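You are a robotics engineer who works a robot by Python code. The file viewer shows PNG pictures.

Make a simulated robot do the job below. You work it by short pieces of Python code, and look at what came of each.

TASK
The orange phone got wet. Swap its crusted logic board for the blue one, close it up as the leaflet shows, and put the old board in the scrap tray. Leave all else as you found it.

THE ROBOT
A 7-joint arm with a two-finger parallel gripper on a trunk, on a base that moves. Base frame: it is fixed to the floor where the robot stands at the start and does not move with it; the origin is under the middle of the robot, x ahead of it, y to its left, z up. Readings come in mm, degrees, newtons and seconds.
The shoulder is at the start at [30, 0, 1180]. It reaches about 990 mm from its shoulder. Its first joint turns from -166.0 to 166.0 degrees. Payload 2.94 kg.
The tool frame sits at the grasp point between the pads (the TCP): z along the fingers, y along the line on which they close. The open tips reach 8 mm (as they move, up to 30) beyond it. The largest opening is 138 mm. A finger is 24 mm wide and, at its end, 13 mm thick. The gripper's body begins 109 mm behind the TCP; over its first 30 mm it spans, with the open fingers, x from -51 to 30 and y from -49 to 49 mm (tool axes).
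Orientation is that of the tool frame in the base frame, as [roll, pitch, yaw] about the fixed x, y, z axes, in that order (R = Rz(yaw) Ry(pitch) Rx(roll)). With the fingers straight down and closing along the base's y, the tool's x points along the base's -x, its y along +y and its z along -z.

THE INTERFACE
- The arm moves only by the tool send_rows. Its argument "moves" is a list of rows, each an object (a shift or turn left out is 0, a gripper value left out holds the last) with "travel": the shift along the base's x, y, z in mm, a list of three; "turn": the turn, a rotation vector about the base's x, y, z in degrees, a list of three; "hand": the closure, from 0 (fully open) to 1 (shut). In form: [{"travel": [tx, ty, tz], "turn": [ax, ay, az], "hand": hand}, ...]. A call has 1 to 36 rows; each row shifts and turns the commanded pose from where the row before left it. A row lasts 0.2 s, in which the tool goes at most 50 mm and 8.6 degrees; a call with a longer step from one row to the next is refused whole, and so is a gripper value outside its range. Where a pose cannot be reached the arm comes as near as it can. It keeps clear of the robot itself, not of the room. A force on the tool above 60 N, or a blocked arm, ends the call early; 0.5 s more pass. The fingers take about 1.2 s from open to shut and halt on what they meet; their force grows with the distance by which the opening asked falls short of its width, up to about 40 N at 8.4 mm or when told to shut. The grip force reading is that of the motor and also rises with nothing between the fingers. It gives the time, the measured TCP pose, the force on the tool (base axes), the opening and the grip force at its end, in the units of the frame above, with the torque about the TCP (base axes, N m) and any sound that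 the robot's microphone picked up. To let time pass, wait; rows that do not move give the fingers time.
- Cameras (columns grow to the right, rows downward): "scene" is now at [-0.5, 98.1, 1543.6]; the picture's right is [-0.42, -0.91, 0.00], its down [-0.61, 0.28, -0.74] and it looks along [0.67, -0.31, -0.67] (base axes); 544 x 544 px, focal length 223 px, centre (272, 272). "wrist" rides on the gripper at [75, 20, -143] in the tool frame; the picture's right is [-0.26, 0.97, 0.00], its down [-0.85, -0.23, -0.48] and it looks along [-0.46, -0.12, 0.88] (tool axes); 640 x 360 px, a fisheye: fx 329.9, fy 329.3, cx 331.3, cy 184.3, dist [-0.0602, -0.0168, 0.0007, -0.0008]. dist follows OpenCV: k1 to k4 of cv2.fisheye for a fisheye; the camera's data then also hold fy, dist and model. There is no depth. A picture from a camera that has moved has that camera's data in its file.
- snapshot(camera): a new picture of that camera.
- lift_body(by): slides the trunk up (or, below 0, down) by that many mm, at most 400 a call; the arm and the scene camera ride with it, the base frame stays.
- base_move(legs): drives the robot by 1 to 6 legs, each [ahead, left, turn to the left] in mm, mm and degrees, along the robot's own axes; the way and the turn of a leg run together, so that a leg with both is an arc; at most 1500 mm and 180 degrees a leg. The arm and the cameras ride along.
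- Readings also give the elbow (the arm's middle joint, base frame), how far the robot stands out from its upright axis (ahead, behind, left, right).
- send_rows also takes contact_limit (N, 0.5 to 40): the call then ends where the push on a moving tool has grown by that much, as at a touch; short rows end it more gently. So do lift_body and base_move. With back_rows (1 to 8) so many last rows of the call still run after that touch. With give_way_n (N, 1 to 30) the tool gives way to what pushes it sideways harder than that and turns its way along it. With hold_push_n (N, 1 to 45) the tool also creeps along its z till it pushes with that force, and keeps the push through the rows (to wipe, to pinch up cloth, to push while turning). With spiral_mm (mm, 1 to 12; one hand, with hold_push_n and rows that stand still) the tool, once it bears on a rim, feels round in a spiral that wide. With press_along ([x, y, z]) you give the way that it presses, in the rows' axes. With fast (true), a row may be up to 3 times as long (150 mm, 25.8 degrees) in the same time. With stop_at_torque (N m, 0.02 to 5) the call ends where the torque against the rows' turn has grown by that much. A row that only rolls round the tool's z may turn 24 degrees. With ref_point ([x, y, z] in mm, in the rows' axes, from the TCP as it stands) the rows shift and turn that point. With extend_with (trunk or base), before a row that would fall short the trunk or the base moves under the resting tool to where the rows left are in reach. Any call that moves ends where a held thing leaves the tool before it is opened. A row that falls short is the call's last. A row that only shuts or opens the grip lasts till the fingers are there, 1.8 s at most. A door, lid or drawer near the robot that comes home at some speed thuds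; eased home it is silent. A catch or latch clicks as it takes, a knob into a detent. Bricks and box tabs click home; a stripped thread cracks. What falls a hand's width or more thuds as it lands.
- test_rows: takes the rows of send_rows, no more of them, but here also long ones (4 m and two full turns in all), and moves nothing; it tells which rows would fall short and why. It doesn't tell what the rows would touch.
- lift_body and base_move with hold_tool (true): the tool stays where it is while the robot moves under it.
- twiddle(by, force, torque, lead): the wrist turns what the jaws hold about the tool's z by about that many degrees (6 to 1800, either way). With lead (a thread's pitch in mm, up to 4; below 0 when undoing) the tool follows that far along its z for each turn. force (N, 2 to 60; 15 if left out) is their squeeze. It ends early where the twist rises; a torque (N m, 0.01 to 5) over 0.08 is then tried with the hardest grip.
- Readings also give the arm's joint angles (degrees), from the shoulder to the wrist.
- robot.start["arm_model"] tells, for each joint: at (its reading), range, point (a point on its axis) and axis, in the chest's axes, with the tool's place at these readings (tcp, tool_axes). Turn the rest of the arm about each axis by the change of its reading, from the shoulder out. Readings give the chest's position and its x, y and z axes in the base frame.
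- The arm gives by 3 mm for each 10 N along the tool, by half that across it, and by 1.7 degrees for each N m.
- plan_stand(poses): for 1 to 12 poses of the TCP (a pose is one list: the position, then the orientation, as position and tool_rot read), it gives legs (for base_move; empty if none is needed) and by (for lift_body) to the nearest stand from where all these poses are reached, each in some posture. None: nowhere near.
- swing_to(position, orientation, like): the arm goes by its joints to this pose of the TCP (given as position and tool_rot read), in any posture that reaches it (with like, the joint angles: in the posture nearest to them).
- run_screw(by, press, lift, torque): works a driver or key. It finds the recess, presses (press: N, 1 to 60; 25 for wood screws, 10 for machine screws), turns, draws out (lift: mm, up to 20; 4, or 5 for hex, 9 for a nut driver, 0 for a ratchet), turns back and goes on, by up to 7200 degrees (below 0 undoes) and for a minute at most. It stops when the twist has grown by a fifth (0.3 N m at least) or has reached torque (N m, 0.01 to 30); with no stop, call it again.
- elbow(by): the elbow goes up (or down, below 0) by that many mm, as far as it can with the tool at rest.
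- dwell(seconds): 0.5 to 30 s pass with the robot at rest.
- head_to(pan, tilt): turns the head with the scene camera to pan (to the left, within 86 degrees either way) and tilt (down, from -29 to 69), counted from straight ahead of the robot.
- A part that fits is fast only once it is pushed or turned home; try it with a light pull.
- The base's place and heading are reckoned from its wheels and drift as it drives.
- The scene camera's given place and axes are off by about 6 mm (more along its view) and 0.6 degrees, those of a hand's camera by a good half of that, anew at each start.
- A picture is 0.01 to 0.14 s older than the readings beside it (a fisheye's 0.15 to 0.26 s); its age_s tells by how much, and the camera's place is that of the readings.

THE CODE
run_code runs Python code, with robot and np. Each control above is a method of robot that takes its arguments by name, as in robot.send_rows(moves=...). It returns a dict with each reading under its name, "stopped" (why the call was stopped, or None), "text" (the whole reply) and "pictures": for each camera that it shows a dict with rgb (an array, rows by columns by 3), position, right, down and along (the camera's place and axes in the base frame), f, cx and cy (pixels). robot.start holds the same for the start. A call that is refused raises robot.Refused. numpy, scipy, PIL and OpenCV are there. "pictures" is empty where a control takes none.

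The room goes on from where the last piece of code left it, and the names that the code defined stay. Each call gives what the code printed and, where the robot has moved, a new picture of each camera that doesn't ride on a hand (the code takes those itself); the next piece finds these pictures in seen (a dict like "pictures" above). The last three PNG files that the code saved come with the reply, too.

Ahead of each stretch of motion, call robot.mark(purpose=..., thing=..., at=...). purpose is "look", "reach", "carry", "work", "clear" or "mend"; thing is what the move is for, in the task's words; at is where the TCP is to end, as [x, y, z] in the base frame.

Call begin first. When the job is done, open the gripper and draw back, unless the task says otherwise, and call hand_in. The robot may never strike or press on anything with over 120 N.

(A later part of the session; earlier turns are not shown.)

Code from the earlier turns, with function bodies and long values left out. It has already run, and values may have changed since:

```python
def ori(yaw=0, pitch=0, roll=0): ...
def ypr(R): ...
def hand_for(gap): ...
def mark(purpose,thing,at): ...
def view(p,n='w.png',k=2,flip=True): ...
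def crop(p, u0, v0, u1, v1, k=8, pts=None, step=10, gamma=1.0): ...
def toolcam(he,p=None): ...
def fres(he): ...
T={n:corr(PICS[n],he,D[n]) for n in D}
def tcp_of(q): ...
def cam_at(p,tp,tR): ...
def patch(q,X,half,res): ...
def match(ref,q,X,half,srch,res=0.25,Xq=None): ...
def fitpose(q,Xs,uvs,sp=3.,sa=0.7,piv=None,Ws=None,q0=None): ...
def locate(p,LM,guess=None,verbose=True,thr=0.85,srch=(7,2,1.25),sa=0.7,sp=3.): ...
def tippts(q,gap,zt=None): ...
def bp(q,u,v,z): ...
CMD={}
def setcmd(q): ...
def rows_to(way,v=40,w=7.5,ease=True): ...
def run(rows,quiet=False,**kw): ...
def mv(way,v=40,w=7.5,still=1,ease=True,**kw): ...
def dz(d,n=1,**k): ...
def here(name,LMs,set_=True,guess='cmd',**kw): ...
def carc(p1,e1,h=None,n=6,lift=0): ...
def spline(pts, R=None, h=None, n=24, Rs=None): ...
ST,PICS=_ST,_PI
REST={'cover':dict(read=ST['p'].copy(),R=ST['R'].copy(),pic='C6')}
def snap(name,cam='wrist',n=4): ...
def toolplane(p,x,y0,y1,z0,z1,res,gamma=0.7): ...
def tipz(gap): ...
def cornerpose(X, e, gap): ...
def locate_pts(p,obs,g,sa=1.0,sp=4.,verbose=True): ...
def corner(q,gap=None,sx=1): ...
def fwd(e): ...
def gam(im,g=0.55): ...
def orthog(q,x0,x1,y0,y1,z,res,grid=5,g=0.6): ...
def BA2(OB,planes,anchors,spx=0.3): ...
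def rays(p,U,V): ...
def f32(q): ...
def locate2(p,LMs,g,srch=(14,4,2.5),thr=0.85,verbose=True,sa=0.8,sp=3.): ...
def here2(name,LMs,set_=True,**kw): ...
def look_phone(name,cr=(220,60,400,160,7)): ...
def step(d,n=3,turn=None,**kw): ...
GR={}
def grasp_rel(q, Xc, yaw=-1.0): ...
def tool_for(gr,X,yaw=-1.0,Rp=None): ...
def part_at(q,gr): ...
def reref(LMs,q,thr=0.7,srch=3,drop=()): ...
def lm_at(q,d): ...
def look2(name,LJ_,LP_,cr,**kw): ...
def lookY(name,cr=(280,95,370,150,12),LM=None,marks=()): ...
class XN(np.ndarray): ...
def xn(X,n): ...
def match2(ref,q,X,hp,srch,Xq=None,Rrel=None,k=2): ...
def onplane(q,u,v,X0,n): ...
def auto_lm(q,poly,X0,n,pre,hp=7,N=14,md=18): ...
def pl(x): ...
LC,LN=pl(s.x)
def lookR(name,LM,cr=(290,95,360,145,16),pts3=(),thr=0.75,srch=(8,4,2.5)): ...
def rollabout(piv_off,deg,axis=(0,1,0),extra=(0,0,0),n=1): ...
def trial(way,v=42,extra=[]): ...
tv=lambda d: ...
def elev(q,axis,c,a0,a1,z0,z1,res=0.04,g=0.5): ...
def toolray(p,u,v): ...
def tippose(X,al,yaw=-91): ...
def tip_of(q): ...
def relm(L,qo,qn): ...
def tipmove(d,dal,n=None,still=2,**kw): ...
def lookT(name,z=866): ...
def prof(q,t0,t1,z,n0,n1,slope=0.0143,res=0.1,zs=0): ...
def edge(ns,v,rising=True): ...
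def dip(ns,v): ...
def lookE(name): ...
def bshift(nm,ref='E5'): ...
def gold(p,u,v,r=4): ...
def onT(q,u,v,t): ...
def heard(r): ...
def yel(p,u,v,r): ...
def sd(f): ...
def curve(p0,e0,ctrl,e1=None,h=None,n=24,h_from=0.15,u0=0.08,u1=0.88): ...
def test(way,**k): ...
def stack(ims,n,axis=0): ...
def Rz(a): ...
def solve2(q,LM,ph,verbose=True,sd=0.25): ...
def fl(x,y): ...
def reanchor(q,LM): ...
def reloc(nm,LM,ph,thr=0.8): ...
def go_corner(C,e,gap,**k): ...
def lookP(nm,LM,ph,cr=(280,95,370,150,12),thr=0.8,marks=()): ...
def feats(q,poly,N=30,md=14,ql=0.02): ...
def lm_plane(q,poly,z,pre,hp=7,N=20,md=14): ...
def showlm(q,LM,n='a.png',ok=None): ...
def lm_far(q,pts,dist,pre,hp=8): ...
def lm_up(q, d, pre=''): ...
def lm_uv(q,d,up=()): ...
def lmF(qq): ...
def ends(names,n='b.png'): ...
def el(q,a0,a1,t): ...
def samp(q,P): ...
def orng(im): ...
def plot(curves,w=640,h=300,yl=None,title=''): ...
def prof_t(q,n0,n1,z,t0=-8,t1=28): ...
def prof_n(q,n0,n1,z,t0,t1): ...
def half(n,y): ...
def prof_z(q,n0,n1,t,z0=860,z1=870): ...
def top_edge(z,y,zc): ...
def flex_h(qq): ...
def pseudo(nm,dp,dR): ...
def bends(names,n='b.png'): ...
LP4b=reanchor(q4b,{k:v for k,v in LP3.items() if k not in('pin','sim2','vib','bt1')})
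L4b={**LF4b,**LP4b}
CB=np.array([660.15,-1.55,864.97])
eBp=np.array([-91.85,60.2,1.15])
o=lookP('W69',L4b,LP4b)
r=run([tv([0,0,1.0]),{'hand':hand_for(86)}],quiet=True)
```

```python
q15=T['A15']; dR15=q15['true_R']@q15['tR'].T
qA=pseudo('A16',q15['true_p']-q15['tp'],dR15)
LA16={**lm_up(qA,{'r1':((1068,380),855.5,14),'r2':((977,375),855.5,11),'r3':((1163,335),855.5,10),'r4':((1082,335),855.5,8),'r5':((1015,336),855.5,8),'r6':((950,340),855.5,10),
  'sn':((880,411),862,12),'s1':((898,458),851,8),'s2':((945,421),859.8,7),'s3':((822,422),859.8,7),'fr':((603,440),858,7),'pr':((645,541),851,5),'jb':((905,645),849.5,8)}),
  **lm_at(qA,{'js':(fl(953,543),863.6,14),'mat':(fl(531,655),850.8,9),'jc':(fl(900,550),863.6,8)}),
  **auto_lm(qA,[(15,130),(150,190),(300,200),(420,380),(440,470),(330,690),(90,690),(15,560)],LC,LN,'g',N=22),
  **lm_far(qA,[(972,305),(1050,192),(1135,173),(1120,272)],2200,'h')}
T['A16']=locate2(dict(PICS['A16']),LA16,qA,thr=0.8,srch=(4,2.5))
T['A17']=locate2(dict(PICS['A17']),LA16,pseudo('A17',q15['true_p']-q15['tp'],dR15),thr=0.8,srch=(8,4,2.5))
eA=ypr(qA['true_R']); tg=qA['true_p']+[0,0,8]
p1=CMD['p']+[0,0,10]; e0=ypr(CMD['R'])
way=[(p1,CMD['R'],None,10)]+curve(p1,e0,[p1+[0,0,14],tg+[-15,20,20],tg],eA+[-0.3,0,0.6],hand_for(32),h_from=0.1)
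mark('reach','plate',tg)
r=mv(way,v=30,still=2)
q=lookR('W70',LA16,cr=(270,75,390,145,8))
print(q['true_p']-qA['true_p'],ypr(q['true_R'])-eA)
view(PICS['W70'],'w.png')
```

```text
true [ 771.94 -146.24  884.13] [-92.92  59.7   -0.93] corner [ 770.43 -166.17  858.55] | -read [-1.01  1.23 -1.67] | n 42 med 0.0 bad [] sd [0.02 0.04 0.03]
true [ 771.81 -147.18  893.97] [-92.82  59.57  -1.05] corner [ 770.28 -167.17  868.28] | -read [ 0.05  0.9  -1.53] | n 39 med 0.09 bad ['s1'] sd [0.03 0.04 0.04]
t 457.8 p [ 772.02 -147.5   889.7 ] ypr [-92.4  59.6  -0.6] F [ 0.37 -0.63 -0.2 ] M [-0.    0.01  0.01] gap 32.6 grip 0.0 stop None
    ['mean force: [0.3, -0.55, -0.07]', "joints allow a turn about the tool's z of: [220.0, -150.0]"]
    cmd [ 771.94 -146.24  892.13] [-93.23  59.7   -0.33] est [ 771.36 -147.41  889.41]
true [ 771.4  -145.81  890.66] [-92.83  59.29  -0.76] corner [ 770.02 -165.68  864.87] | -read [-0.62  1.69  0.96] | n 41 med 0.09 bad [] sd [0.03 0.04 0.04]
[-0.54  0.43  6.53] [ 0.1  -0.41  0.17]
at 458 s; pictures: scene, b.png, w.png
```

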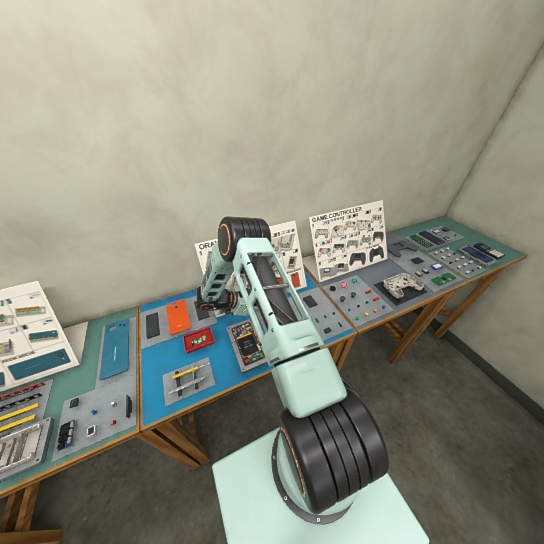

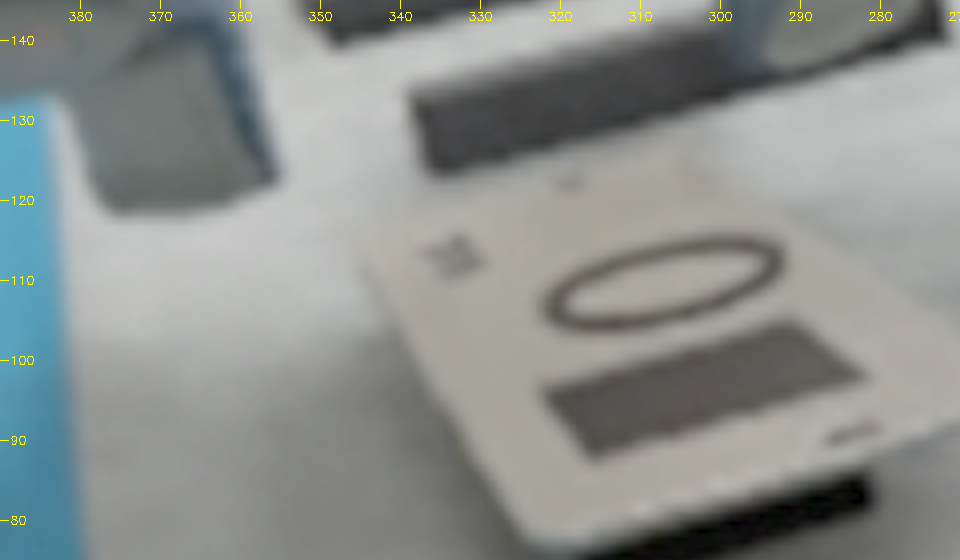

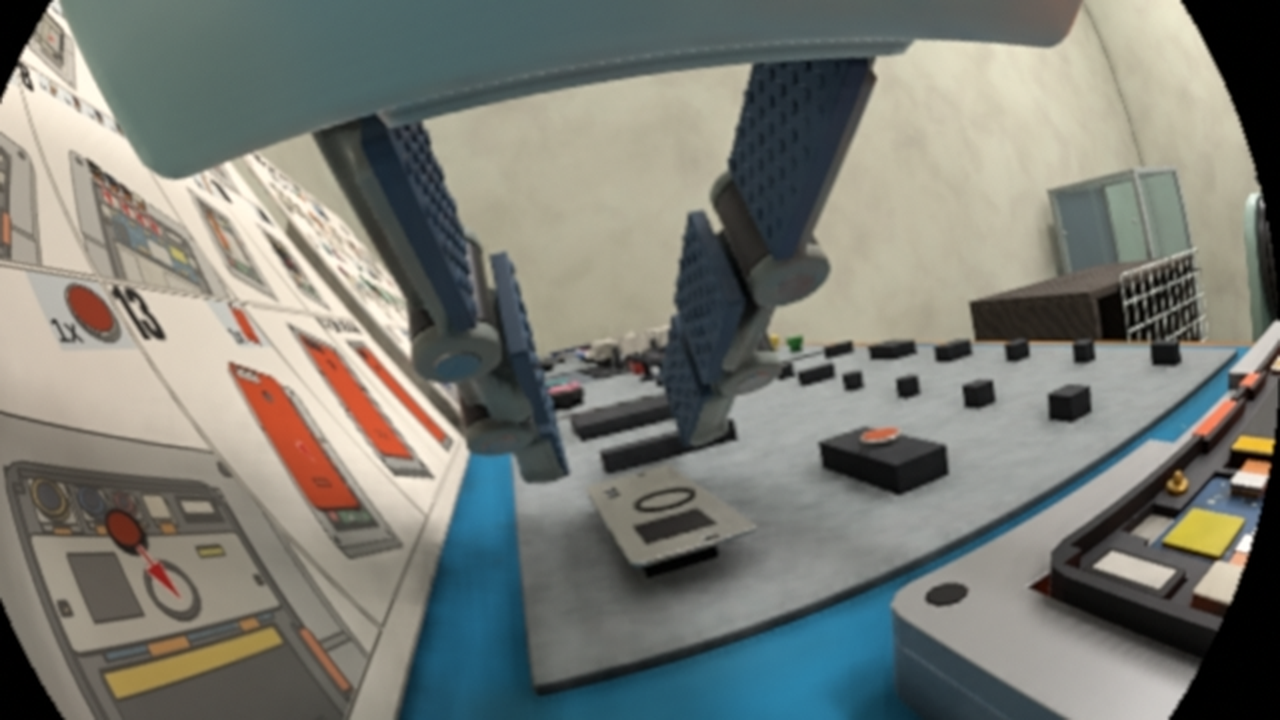

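```python
q11=T['A11']
LPl=lm_at(q11,{'rl':((321,121),866.6,5),'rr':((297,126),866.6,5),'ring':((309,123),866.6,7),'k1':((324,110.5),866.6,4),'k2':((319,105.5),866.6,4),'k3':((292.5,119),866.6,4),'k4':((286,114.5),866.6,4),'pat':((305,112.5),866.6,7)})
def plate_pose(nm,g0,verbose=True):
    g=dict(cam_at(PICS[nm],g0[0],g0[1])); return locate2(dict(PICS[nm]),LPl,g,thr=0.8,srch=(8,4,2.5),sa=0.8,verbose=verbose)
for nm in ['A12','A14','A15','A16']:
    print(nm,end=' '); hp_=plate_pose(nm,(q11['true_p'],q11['true_R']))
h16=hp_
for nm,qq in [('A17',T['A17']),('W70',q)]:
    Rr=h16['true_R']@qA['true_R'].T
    print(nm,'pred',h16['true_p']+Rr@(qq['true_p']-qA['true_p']),ypr(Rr@qq['true_R'])); plate_pose(nm,(h16['true_p']+Rr@(qq['true_p']-qA['true_p']),Rr@qq['true_R']))
stack([crop(PICS[k],0,60,110,190,5,gamma=0.6) for k in ['A16','A17','W70']],'a.png',1)
```

```text
A12 true [718.08 -14.1  889.84] [-93.44  59.52  -0.71] corner [716.51 -33.95 864.19] | -read [-0.86  0.04 -0.86] | n 8 med 0.1 bad [] sd [0.63 1.27 0.39]
A14 true [718.   -14.12 889.92] [-93.43  59.45  -0.84] corner [716.38 -33.93 864.26] | -read [-1.09  0.61 -6.88] | n 8 med 0.06 bad [] sd [0.62 1.24 0.38]
A15 true [718.02 -14.04 889.95] [-93.44  59.43  -0.77] corner [716.43 -33.84 864.28] | -read [-54.49 131.37  -1.15] | n 8 med 0.07 bad [] sd [0.62 1.25 0.38]
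A16 true [718.11 -13.58 889.88] [-93.29  59.73  -0.95] corner [716.47 -33.51 864.31] | -read [-54.83 133.89   4.08] | n 8 med 0.09 bad [] sd [0.64 1.28 0.38]
A17 pred [717.98 -14.51 899.72] [-93.18  59.6   -1.07]
true [717.69 -15.63 899.39] [-93.32  59.86  -1.07] corner [715.96 -35.73 873.8 ] | -read [-54.07 132.46   3.89] | n 8 med 0.09 bad [] sd [0.55 1.09 0.41]
W70 pred [717.58 -13.14 896.41] [-93.19  59.32  -0.78]
true [717.35 -13.73 896.25] [-93.62  59.45  -0.47] corner [715.84 -33.67 870.52] | -read [-54.67 133.77   6.55] | n 8 med 0.11 bad [] sd [0.56 1.17 0.41]
at 458 s; pictures: a.png
```

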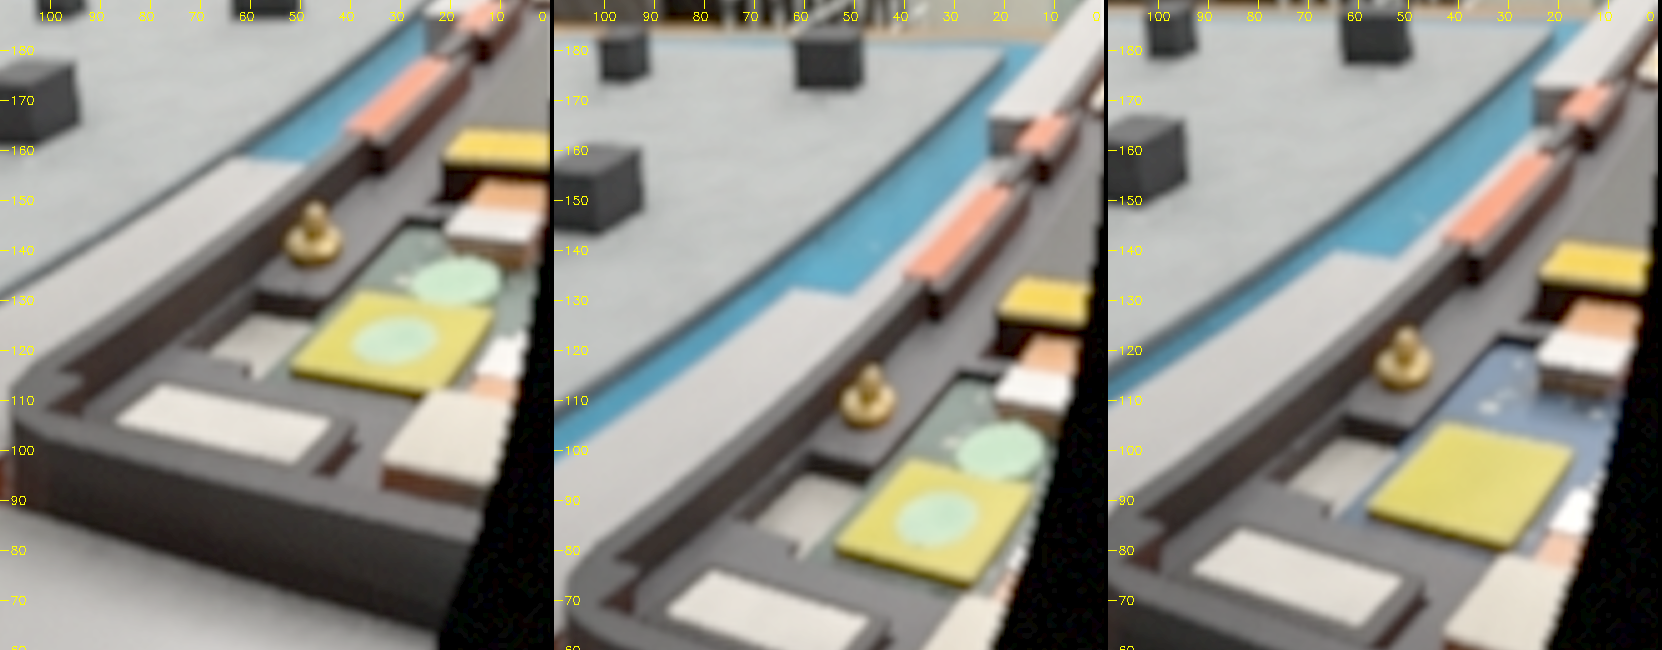

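```python
setcmd(q)
tg=qA['true_p'].copy(); RA_=ori(eA[0],eA[1]-0.05,eA[2]+0.2)
mark('reach','plate',tg)
r=mv([(tg+[0,0.2,3.5],RA_,None),(tg+[-0.1,0.2,0.0],RA_,None)],v=4,still=2,contact_limit=4)
q=lookR('W71',LA16,cr=(270,75,390,145,8))
print(q['true_p']-qA['true_p'],ypr(q['true_R'])-eA)
hp_=plate_pose('W71',(h16['true_p'],h16['true_R']))
stack([crop(PICS[k],280,90,375,145,10,gamma=0.6) for k in ['A16','W71']],'b.png')
```

```text
t 459.0 p [ 772.28 -146.92  884.9 ] ypr [-92.3  59.9  -0.8] F [-0.24  0.14 -0.1 ] M [ 0.01 -0.02 -0.05] gap 32.6 grip 0.1 stop None
    ['mean force: [-0.11, 0.12, -0.36]', "joints allow a turn about the tool's z of: [220.0, -150.0]"]
    cmd [ 771.84 -146.04  884.13] [-92.93  59.65  -0.73] est [ 771.66 -145.22  885.86]
true [ 772.53 -146.58  884.44] [-92.55  59.76  -0.76] corner [ 771.23 -166.67  858.82] | -read [ 0.24  0.33 -0.46] | n 42 med 0.05 bad [] sd [0.03 0.04 0.03]
[ 0.59 -0.34  0.31] [0.38 0.07 0.17]
true [718.48 -14.54 890.04] [-93.29  59.84  -0.74] corner [716.93 -34.64 864.45] | -read [-53.8  132.38   5.14] | n 8 med 0.06 bad [] sd [0.63 1.29 0.38]
at 459 s; pictures: scene, b.png
```

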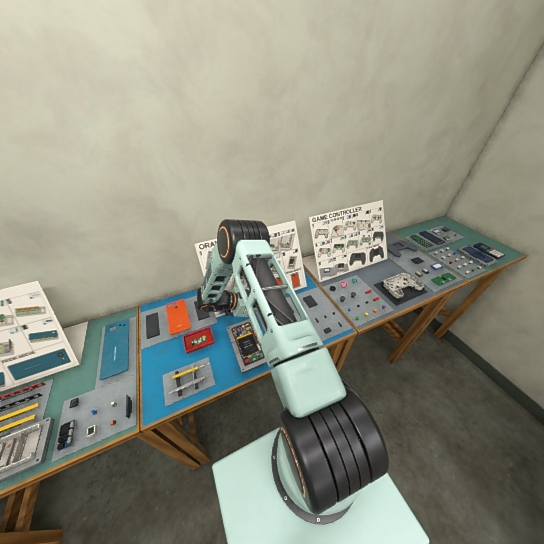

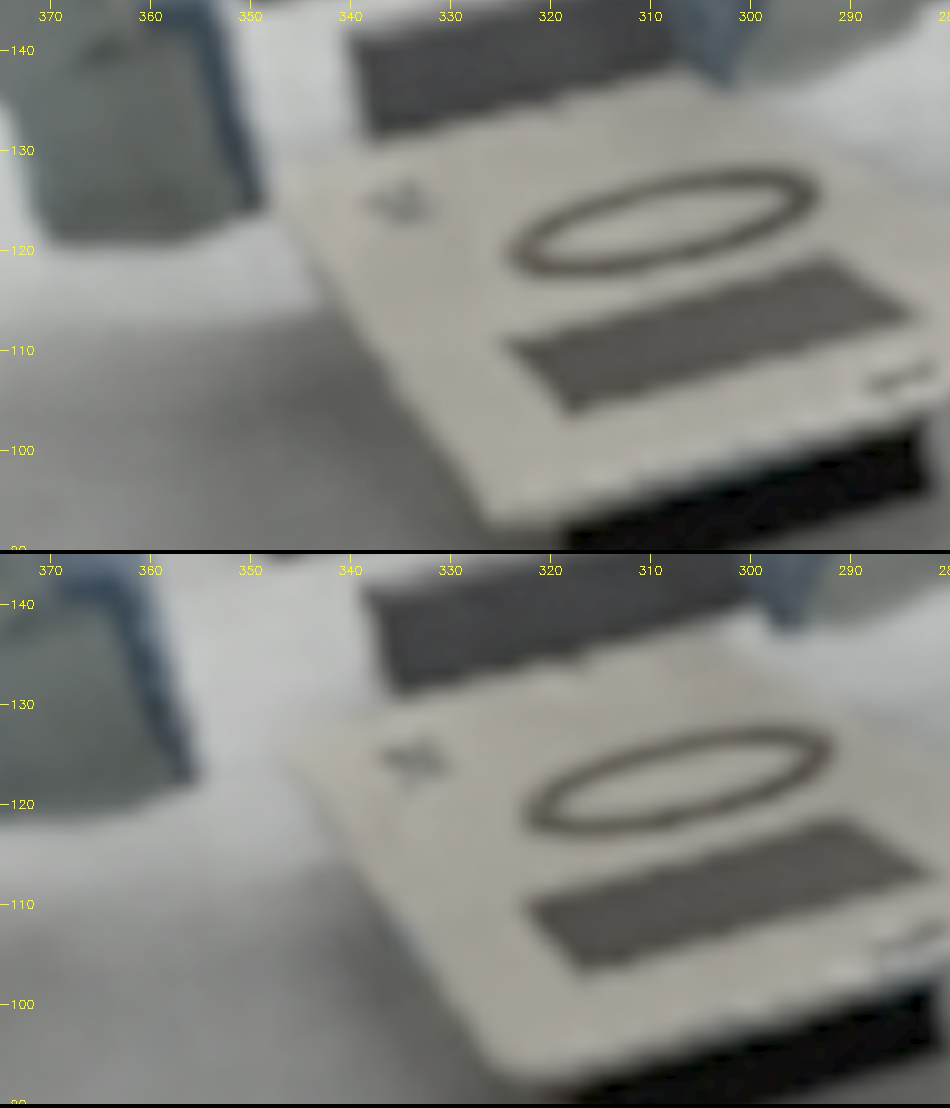

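```python
setcmd(q)
f,h,r=step([-0.3,1.2,-0.1],n=1)
q=lookR('W72',LA16,cr=(270,75,390,145,8))
d=q['true_p']-qA['true_p']; print(d,ypr(q['true_R'])-eA)
hp_=plate_pose('W72',(h16['true_p'],h16['true_R']))
if d[1]>0.2 and d[2]<0.6:
    r=run([{'hand':hand_for(19.5)},{},{}])
    q=lookR('W73',LA16,cr=(270,75,390,145,8)); print(q['true_p']-qA['true_p'],ypr(q['true_R'])-eA)
    hp_=plate_pose('W73',(h16['true_p'],h16['true_R']))
    stack([crop(PICS[k],280,90,375,145,10,gamma=0.6) for k in ['A16','W73']],'b.png')
```

```text
cmd [ 772.23 -145.38  884.34] F [ 0.38  0.11 -0.32] M [-0.03 -0.01 -0.02] gap 32.6 grip 0.0 [] 
true [ 772.07 -145.08  884.64] [-92.57  59.72  -0.71] corner [ 770.79 -165.16  859.  ] | -read [ 0.32  1.35 -0.96] | n 42 med 0.06 bad [] sd [0.03 0.04 0.03]
[0.13 1.16 0.51] [0.36 0.03 0.22]
true [717.99 -13.49 890.13] [-93.23  59.85  -0.84] corner [716.41 -33.61 864.54] | -read [-53.76 132.94   4.53] | n 8 med 0.07 bad [] sd [0.64 1.3  0.38]
t 460.9 p [ 771.75 -146.43  885.7 ] ypr [-92.3  59.9  -0.8] F [0.17 0.15 0.  ] M [-0.01  0.01  0.02] gap 25.1 grip 22.6 stop None
    ['mean force: [0.12, -0.1, 0.1]', "joints allow a turn about the tool's z of: [220.0, -150.0]"]
    cmd [ 772.23 -145.38  884.34] [-92.55  59.76  -0.76] est [ 771.99 -146.1   885.24]
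true [ 772.09 -145.17  884.67] [-92.57  59.72  -0.71] corner [ 770.82 -165.13  859.11] | -read [ 0.34  1.26 -1.03] | n 42 med 0.06 bad [] sd [0.03 0.04 0.03]
[0.15 1.07 0.55] [0.36 0.03 0.22]
true [718.09 -13.29 890.25] [-93.93  59.72  -0.59] corner [716.41 -33.22 864.68] | -read [-53.65 133.14   4.55] | n 8 med 0.04 bad [] sd [0.64 1.27 0.38]
at 461 s; pictures: scene, b.png
```

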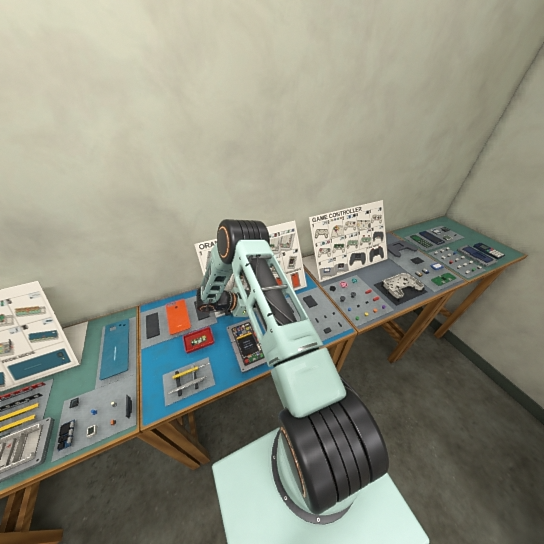

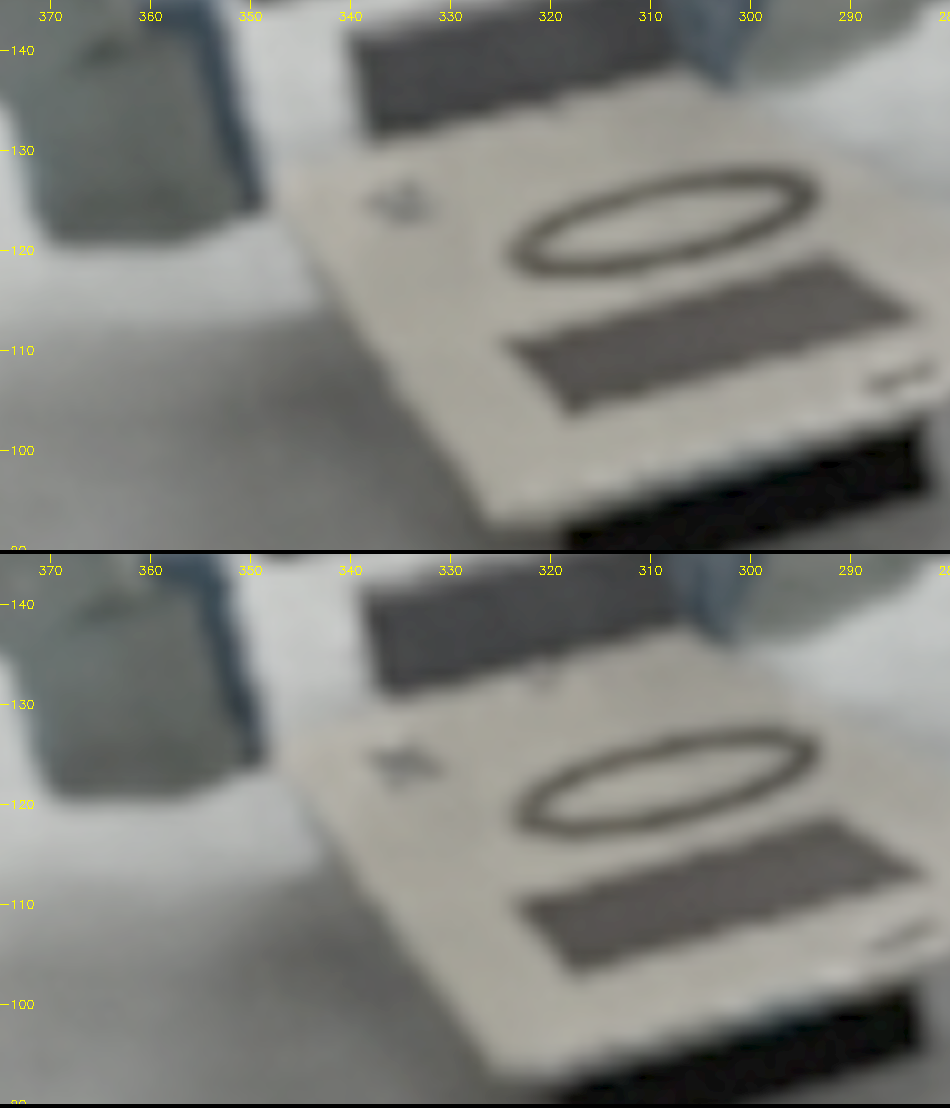

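```python
LF11={**lm_at(q11,{'sFL':(fl(495,597),863.6,11),'sFR':(fl(500,487),863.6,5),'sNL':(fl(1147,353),863.6,6),'gFL':(fl(850,508),863.7,6),'gNL':(fl(1045,427),863.7,7),'mat':(fl(373,532),850.8,7),'scr':(fl(1077,556),849.3,8),'gFLi':(fl(828,492),863.7,4)}),
  **lm_up(q11,{'jc':((495,682),849.5,9),'jN':((1165,402),849.5,6),'r1':((824,373),855,6),'r2':((790,371),855,6)}),
  **auto_lm(q11,[(15,100),(140,190),(230,220),(390,430),(110,690),(15,560)],LC,LN,'g',N=22),**lm_far(q11,[(932,313),(1020,200),(1103,180),(1073,285)],2200,'h')}
LP11={**lm_uv(q11,{'pc':((369,81),865.5,6),'yl':((354,98),868.4,7),'bl':((356,106),868.4,6),'ys':(fl(778,470),867.15,7),'t1':(fl(832,427),867.15,9),'t2':(fl(890,405),867.15,9),'red':(fl(1063,360),866,8),'usb':(fl(1015,360),866,6),'spk':(fl(958,360),866,8),'fn':(fl(1100,357),866.8,4),'bt':(fl(798,404),867.3,6)},up=('pc',))}
L11={**LF11,**LP11}
for nm in ['A10','A14']:
    print(nm,end=' '); reloc(nm,L11,LP11)
CP=np.array([716.41,-33.15,864.68]); ePp=np.array([-93.75,59.75,-0.65])
setcmd(q)
tg=cornerpose(CP+[0,0.5,7.5],ePp,25.1)
p1=CMD['p']+[0,0,8]; e0=ypr(CMD['R'])
eC=ePp+[0.3,0,-0.6]
way=[(p1,CMD['R'],None,5)]+curve(p1,e0,[p1+[0,0,22],tg+[8,-15,18],tg+[0,0,6],tg],eC,None)
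mark('carry','plate',tg)
r=mv(way,v=22,still=2)
o=lookP('W74',L11,LP11,cr=(260,70,390,145,9)); print(corner(o)-CP, ypr(o['true_R'])-ePp)
hp_=plate_pose('W74',(hp_['true_p'],hp_['true_R']))
```

```text
A10 phone-frame TCP [716.75 -13.74 890.02] [-93.85  60.35   0.38] corner [715.59 -34.03 864.64] shift [0.15 0.29 0.  ] n 47 nph 10 med 0.08 big [('gFL', np.float64(0.7)), ('gFLi', np.float64(0.9)), ('pc', np.float64(0.6)), ('t1', np.float64(1.6))]
A14 phone-frame TCP [717.47 -13.98 896.74] [-93.15  60.04  -0.44] corner [716.14 -34.07 871.28] shift [-0.68 -0.08 -0.03] n 45 nph 9 med 0.12 big [('gFL', np.float64(0.5)), ('gFLi', np.float64(0.9)), ('jN', np.float64(0.6)), ('t1', np.float64(0.7)), ('red', np.float64(0.6)), ('usb', np.float64(0.5))]
t 463.4 p [718.94 -14.14 897.7 ] ypr [-93.4  59.9  -1.1] F [1.41 0.16 0.  ] M [0.02 0.01 0.01] gap 25.1 grip 22.7 stop None
    ['mean force: [0.04, -0.33, -0.27]', "joints allow a turn about the tool's z of: [210.0, -160.0]"]
    cmd [718.06 -12.71 897.74] [-93.45  59.75  -1.25] est [719.28 -12.88 896.67]
phone-frame TCP [718.2  -13.96 897.41] [-94.    60.14  -0.98] corner [716.28 -34.06 871.99] shift [-0.03  0.1   0.02] n 46 nph 10 med 0.15 big [('gFLi', np.float64(1.4)), ('jN', np.float64(0.6)), ('yl', np.float64(0.6)), ('red', np.float64(0.6)), ('usb', np.float64(0.7))]
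[-0.13 -0.91  7.31] [-0.25  0.39 -0.33]
true [718.01 -13.39 890.24] [-94.05  59.74  -0.57] corner [716.3  -33.33 864.67] | -read [-0.93  0.75 -7.46] | n 8 med 0.05 bad [] sd [0.64 1.28 0.38]
at 463 s; pictures: scene, b.png
```

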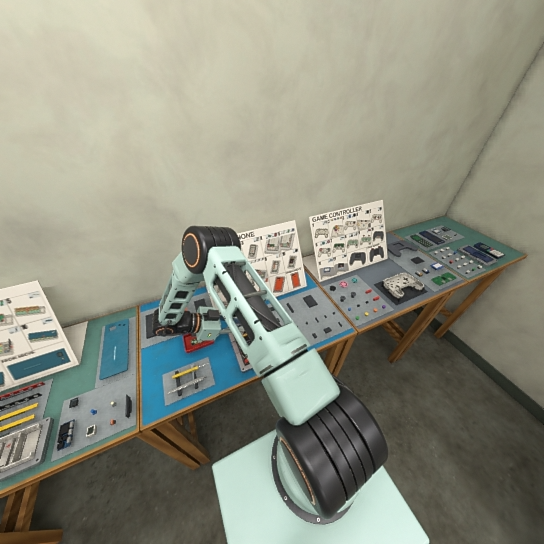

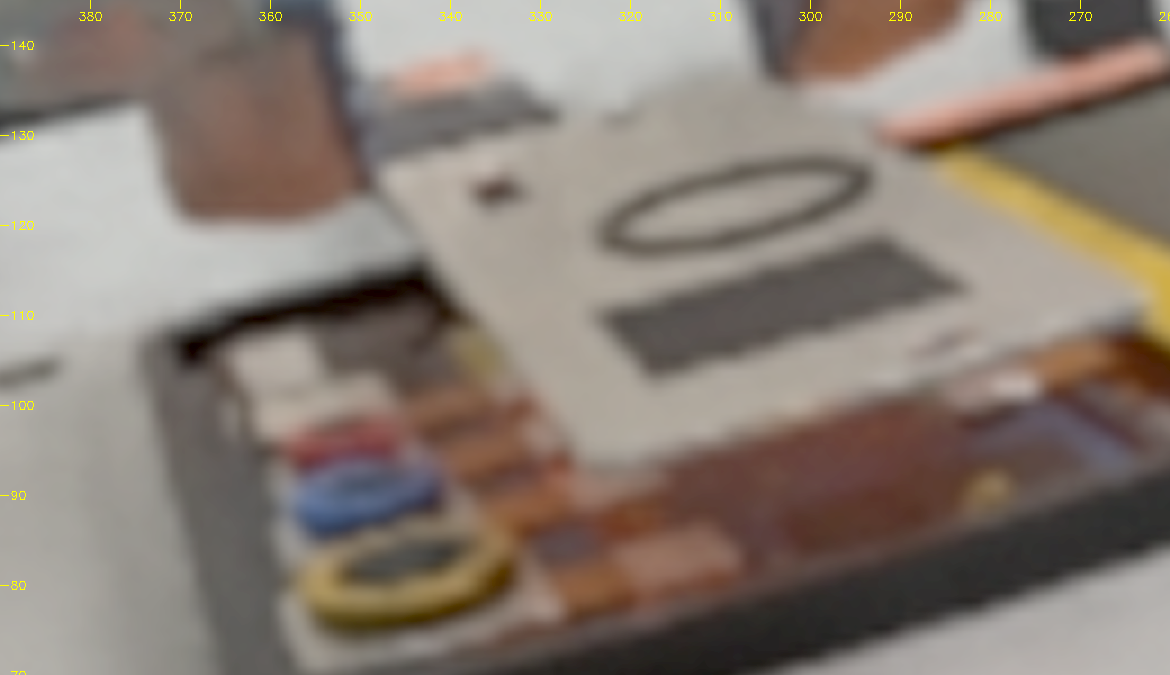

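```python
setcmd(o)
CP=np.array([716.36,-33.2,864.68]); ePp=np.array([-93.9,59.75,-0.6])
r=go_corner(CP+[0,-0.1,3.4],[-93.95,59.95,-0.85],25.1,v=2,still=2)
o=lookP('W75',L11,LP11,cr=(260,70,390,145,9)); print(corner(o)-CP, ypr(o['true_R'])-ePp)
```

```text
t 464.5 p [717.72 -12.6  893.5 ] ypr [-93.4  59.9  -1.1] F [-0.26 -0.58  0.  ] M [-0.   -0.02  0.  ] gap 25.1 grip 22.9 stop None
    ['mean force: [-0.1, -0.22, -0.08]', "joints allow a turn about the tool's z of: [210.0, -160.0]"]
    cmd [718.19 -13.28 893.57] [-93.95  59.95  -0.85] est [716.98 -12.42 893.21]
phone-frame TCP [718.1  -12.74 893.72] [-94.04  60.1   -0.99] corner [716.15 -32.81 868.28] shift [0.06 0.19 0.09] n 47 nph 11 med 0.09 big [('red', np.float64(0.5)), ('bt', np.float64(0.5))]
[-0.21  0.39  3.6 ] [-0.14  0.35 -0.39]
at 465 s; pictures: scene, b.png
```

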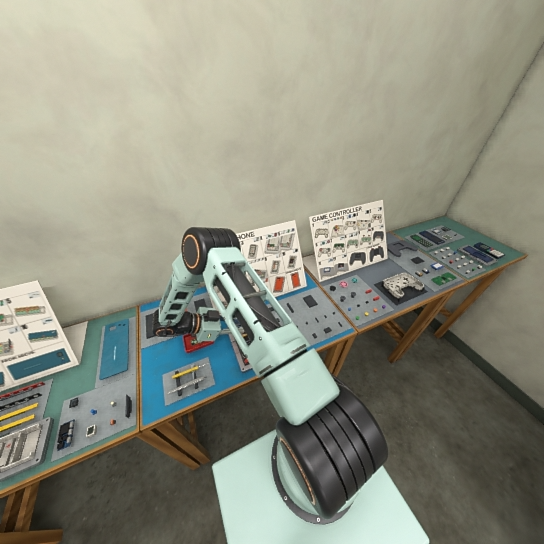

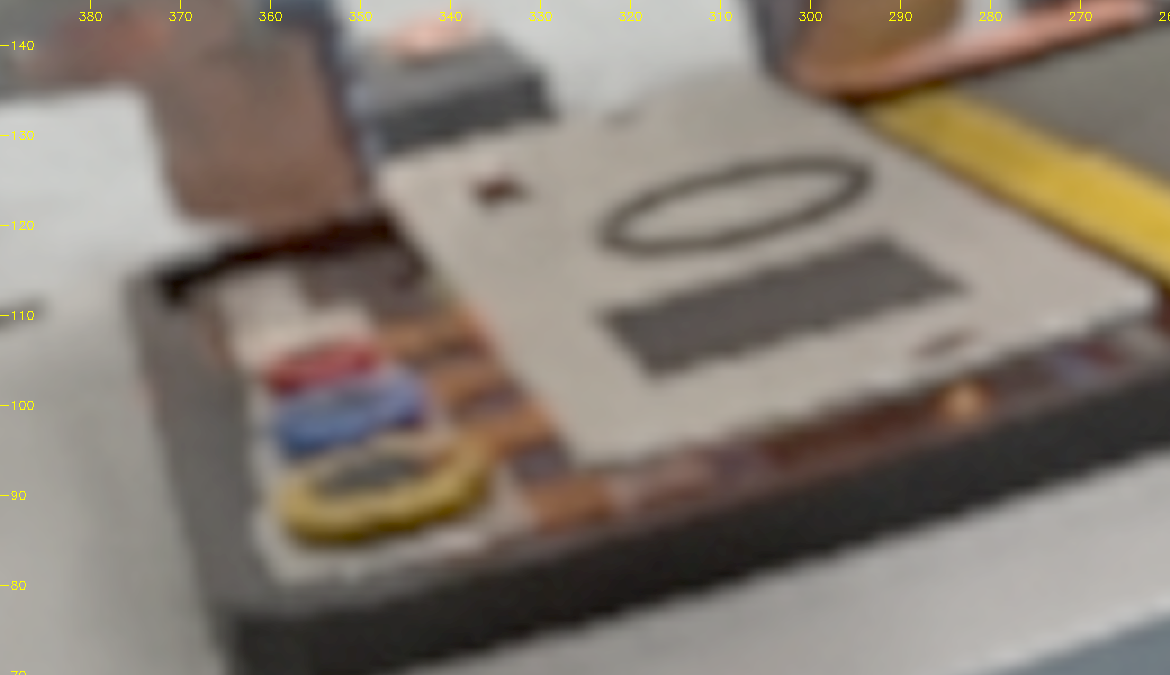

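```python
setcmd(o)
f,h,r=step([0.1,-0.15,-2.6],n=4)
o=lookP('W76',L11,LP11,cr=(260,70,390,145,9)); print(corner(o)-CP, ypr(o['true_R'])-ePp)
hp_=plate_pose('W76',(hp_['true_p'],hp_['true_R']))
stack([crop(PICS[k],255,82,380,142,9,gamma=0.6) for k in ['A11','W76']],'b.png')
```

```text
cmd [718.2  -12.89 891.12] F [-0.11 -0.1  -0.3 ] M [ 0.01 -0.02  0.01] gap 25.1 grip 22.8 [] 
phone-frame TCP [718.17 -12.73 891.77] [-94.04  60.09  -0.95] corner [716.26 -32.8  866.32] shift [0.09 0.21 0.05] n 48 nph 11 med 0.11 big [('gFLi', np.float64(1.7)), ('yl', np.float64(0.8)), ('t2', np.float64(0.8))]
[-0.1   0.4   1.64] [-0.14  0.34 -0.35]
true [717.99 -13.37 890.24] [-94.13  59.74  -0.46] corner [716.3  -33.3  864.67] | -read [-1.13 -1.33 -2.36] | n 8 med 0.04 bad [] sd [0.64 1.28 0.38]
at 466 s; pictures: scene, b.png
```

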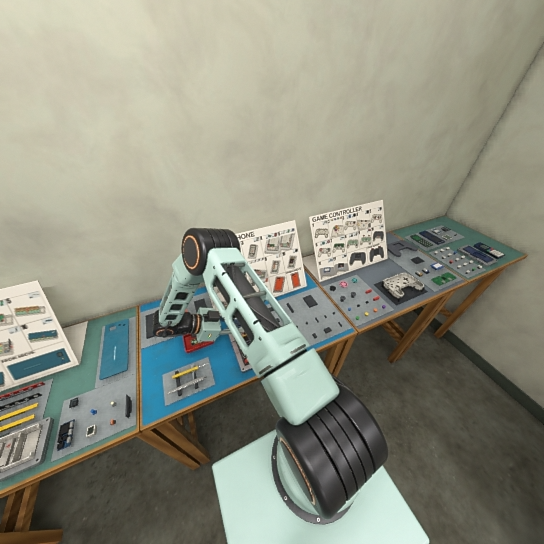

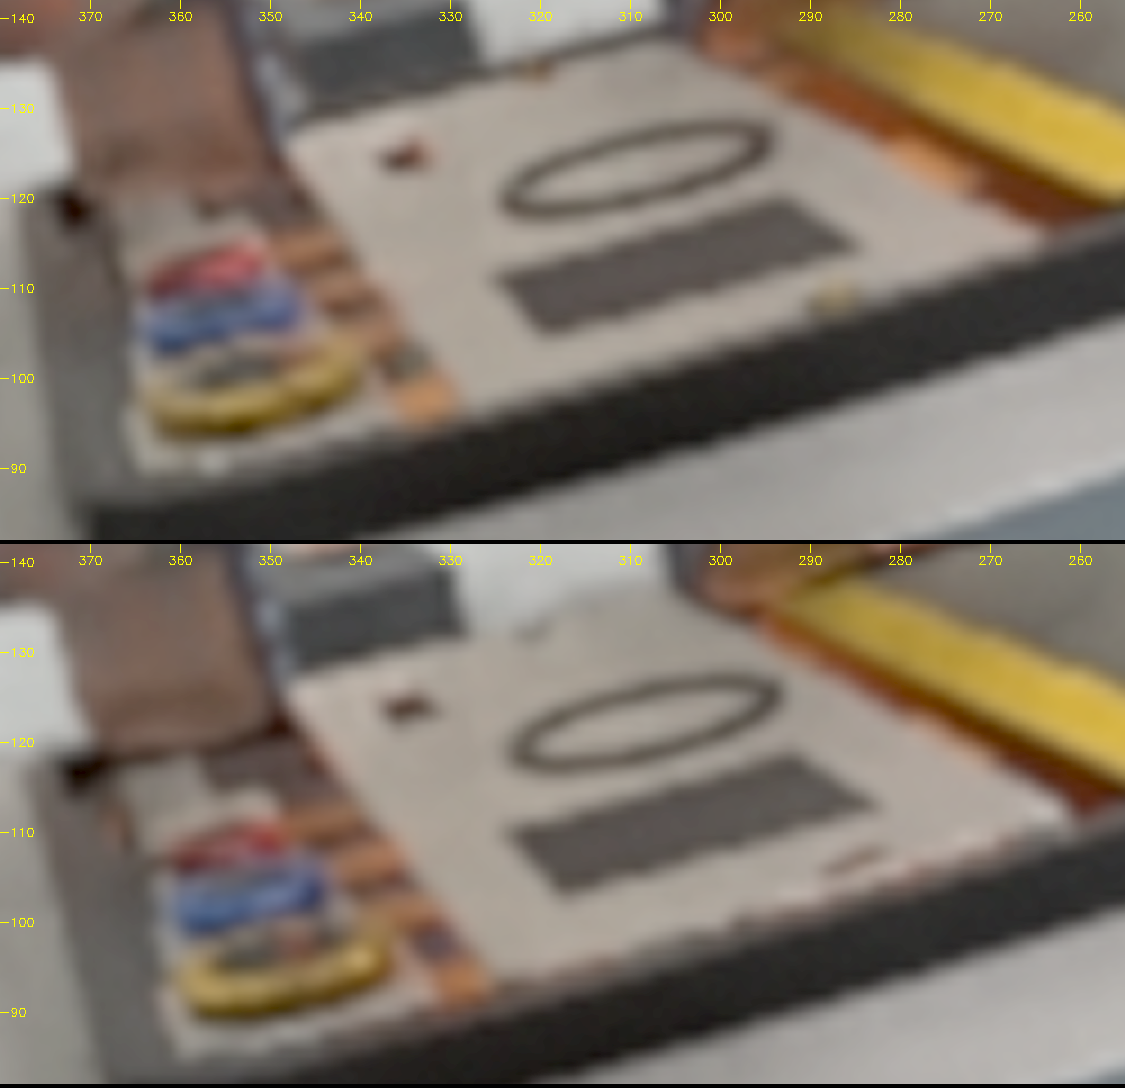

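```python
mark('work','plate',CMD['p']+[0,0,-2.2])
f,h,r=step([0.0,-0.2,-1.9],n=3)
o=lookP('W77',L11,LP11,cr=(260,70,390,145,9)); print(corner(o)-CP, ypr(o['true_R'])-ePp)
hp_=plate_pose('W77',(hp_['true_p'],hp_['true_R']))
stack([crop(PICS[k],255,82,380,142,9,gamma=0.6) for k in ['A11','W77']],'b.png')
```

```text
cmd [718.2  -13.09 889.22] F [-0.58 -0.34  0.62] M [-0.07 -0.03  0.  ] gap 25.1 grip 22.6 ['heard: snap'] 
phone-frame TCP [718.1  -12.75 890.58] [-94.1   60.11  -0.91] corner [716.18 -32.83 865.14] shift [0.05 0.21 0.08] n 48 nph 11 med 0.09 big [('gFLi', np.float64(1.8)), ('t1', np.float64(1.6)), ('t2', np.float64(1.4)), ('red', np.float64(0.6))]
[-0.18  0.37  0.46] [-0.2   0.36 -0.31]
true [718.19 -12.96 890.21] [-93.54  59.98  -0.91] corner [716.47 -33.   864.73] | -read [-0.16 -0.31 -1.19] | n 8 med 0.07 bad [] sd [0.64 1.28 0.38]
at 467 s; pictures: scene, b.png
```

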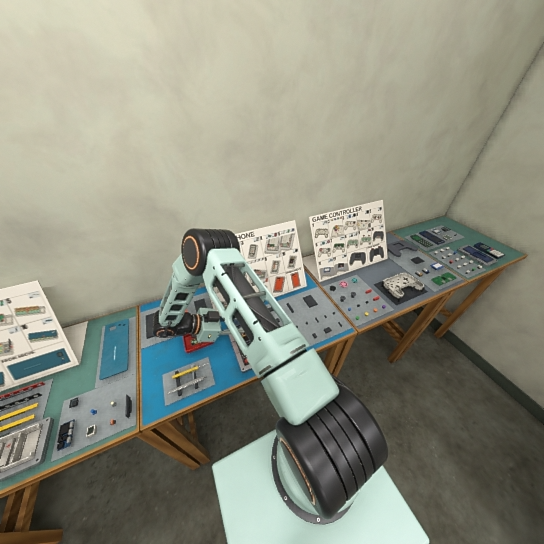

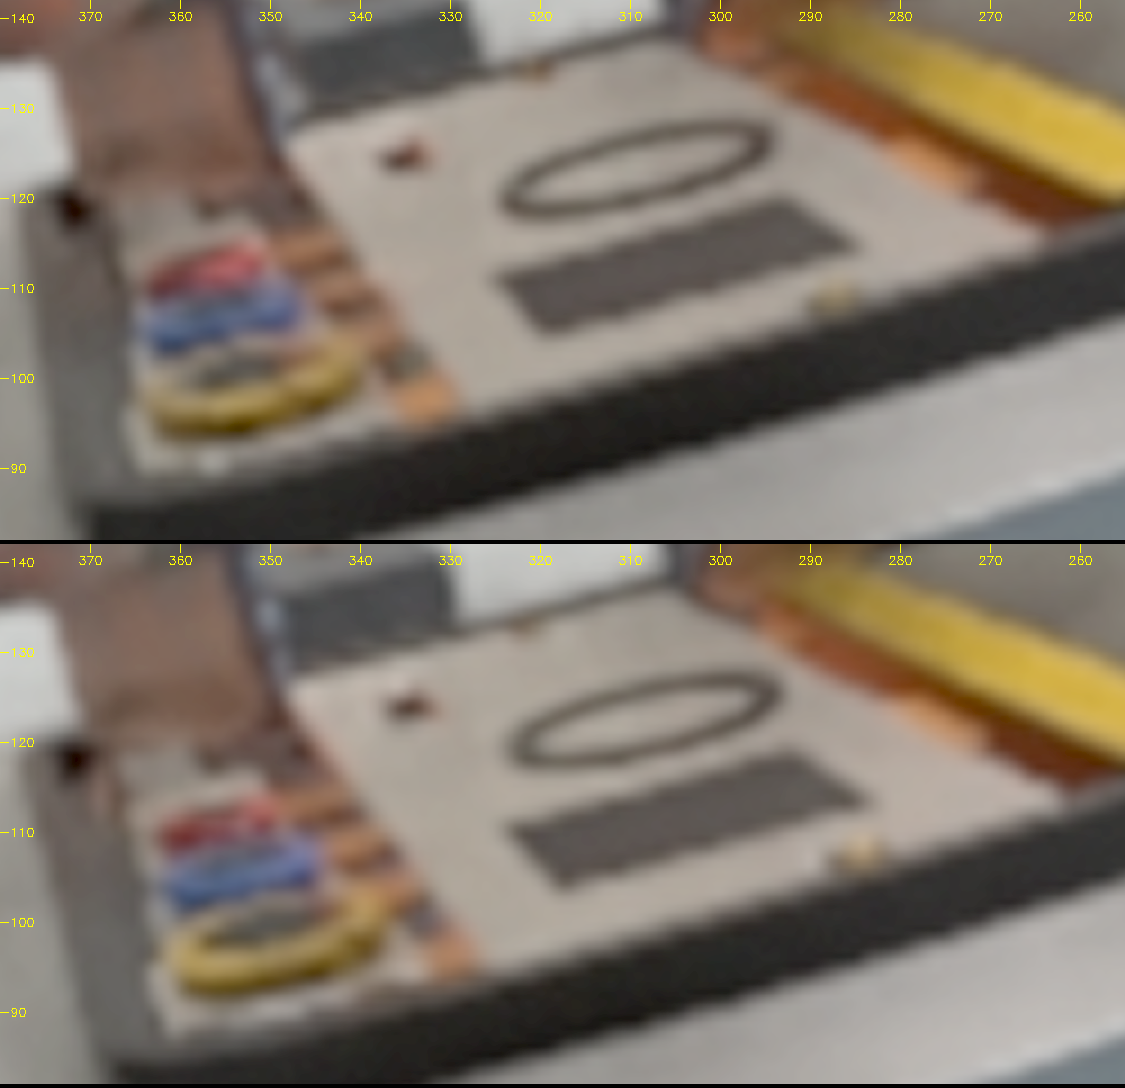

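```python
f,h,r=step([0.1,0,-1.6],n=2)
mark('clear','plate',CMD['p']+[0,0,1])
r=run([{'hand':hand_for(27)},tv([0,0,1.2]),{}],quiet=True); print(r['finger_gap'],heard(r),ST['f'])
o=lookP('W78',L11,LP11,cr=(260,70,390,145,9)); print(corner(o)-CP, ypr(o['true_R'])-ePp)
hp_=plate_pose('W78',(o['true_p'],o['true_R']))
for nm in ['S9','S10','S11','S12','S13','S14','S16']:
    q=T[nm]; print(nm,q['true_p'],ypr(q['true_R']),corner(q),q['gap'],q['true_p']-q['tp'])
print(REST['sensor'],REST['sensor_pick'],ypr(REST['sensor']['R']))
for n in ['S14','S15','S16']: print(n,PICS[n]['tp'],ypr(PICS[n]['tR']),PICS[n]['gap'])
view(PICS['S12'],'a.png'); view(PICS['S15'],'c.png')
stack([crop(PICS[k],285,100,365,145,9,gamma=0.6) for k in ['S12','S13','S15','S16']],'b.png')
```

```text
cmd [718.3  -13.09 887.62] F [-0.39 -0.4   5.42] M [-0.06  0.04  0.  ] gap 25.1 grip 22.8 [] 
26.8 [] [-0.54  0.48  2.7 ]
phone-frame TCP [717.82 -12.57 890.28] [-94.16  60.18  -0.82] corner [715.92 -32.73 864.85] shift [0.25 0.18 0.04] n 48 nph 11 med 0.06 big [('gFLi', np.float64(2.0)), ('red', np.float64(0.5)), ('spk', np.float64(0.8))]
[-0.44  0.47  0.17] [-0.26  0.43 -0.22]
true [717.85 -13.34 890.02] [-93.91  59.94  -0.71] corner [716.1  -33.4  864.51] | -read [ 0.54 -0.32 -1.88] | n 8 med 0.08 bad [] sd [0.65 1.27 0.37]
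S9 [697.43   8.28 900.02] [-30.11  60.47   0.17] [714.84  -1.72 874.85] 18.2 [-1.46 -0.39  1.12]
S10 [697.82   7.63 891.67] [-29.65  60.18  -0.25] [715.09  -2.35 866.41] 18.2 [-2.57 -0.81 -1.23]
S11 [698.21   7.99 891.79] [-29.65  60.34  -0.28] [715.18  -1.84 866.81] 11.3 [-2.48 -0.52 -1.31]
S12 [698.42   7.93 891.93] [-29.61  60.45  -0.26] [715.45  -1.9  866.99] 11.3 [-2.27 -0.58 -1.17]
S13 [697.62   7.71 898.42] [-29.54  60.18  -0.43] [714.52  -2.11 873.39] 11.3 [-1.15 -0.2  -0.48]
S14 [ 698.23 -115.31  890.22] [-50.52  59.4    0.54] [ 710.66 -129.95  864.93] 11.3 [-0.24  1.01  0.32]
Traceback (most recent call last):
  File "code320", line 7, in <module>
    q=T[nm]; print(nm,q['true_p'],ypr(q['true_R']),corner(q),q['gap'],q['true_p']-q['tp'])
                      ~^^^^^^^^^^
KeyError: 'true_p'
at 469 s; pictures: scene, b.png
```

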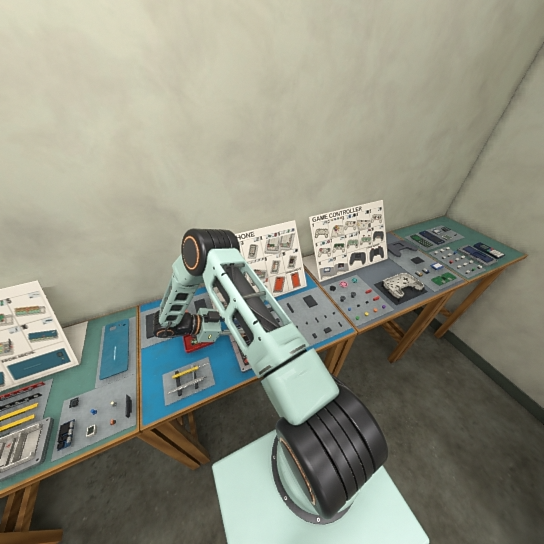

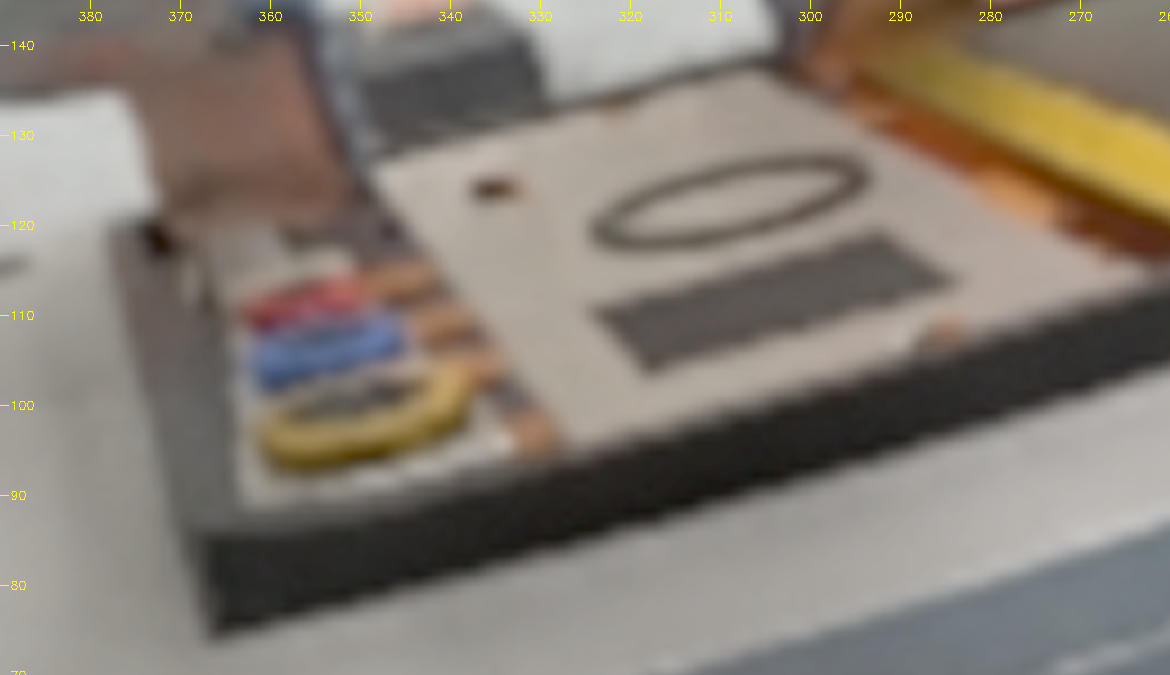

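```python
print(REST['sensor'],REST['sensor_pick'],ypr(REST['sensor']['R']))
for n in ['S14','S15','S16']: print(n,PICS[n]['tp'],ypr(PICS[n]['tR']),PICS[n]['gap'])
view(PICS['S12'],'a.png'); view(PICS['S15'],'c.png')
stack([np.concatenate([crop(PICS[k],295,105,355,145,10,gamma=0.6) for k in ks],1) for ks in [('S10','S12'),('S13','S14'),('S15','S16')]],'b.png')
```

```text
{'read': array([ 700.46, -115.6 ,  885.4 ]), 'R': array([[-0.33,  0.76,  0.56],
       [ 0.39,  0.65, -0.66],
       [-0.86,  0.  , -0.51]]), 'cmd': array([ 700.15, -114.62,  885.66]), 'E': [-50, 60, 0], 'pic': 'S15'} {'pic': 'S12', 'E': [-30, 60, 0]} [-49.7  59.4   0.1]
S14 [ 698.47 -116.32  889.9 ] [-49.7  59.4   0.1] 11.3
S15 [ 700.46 -115.6   885.4 ] [-49.7  59.4   0.1] 11.3
S16 [ 701.45 -115.86  896.6 ] [-49.7  59.4   0.1] 17.5
at 469 s; pictures: a.png, c.png, b.png
```

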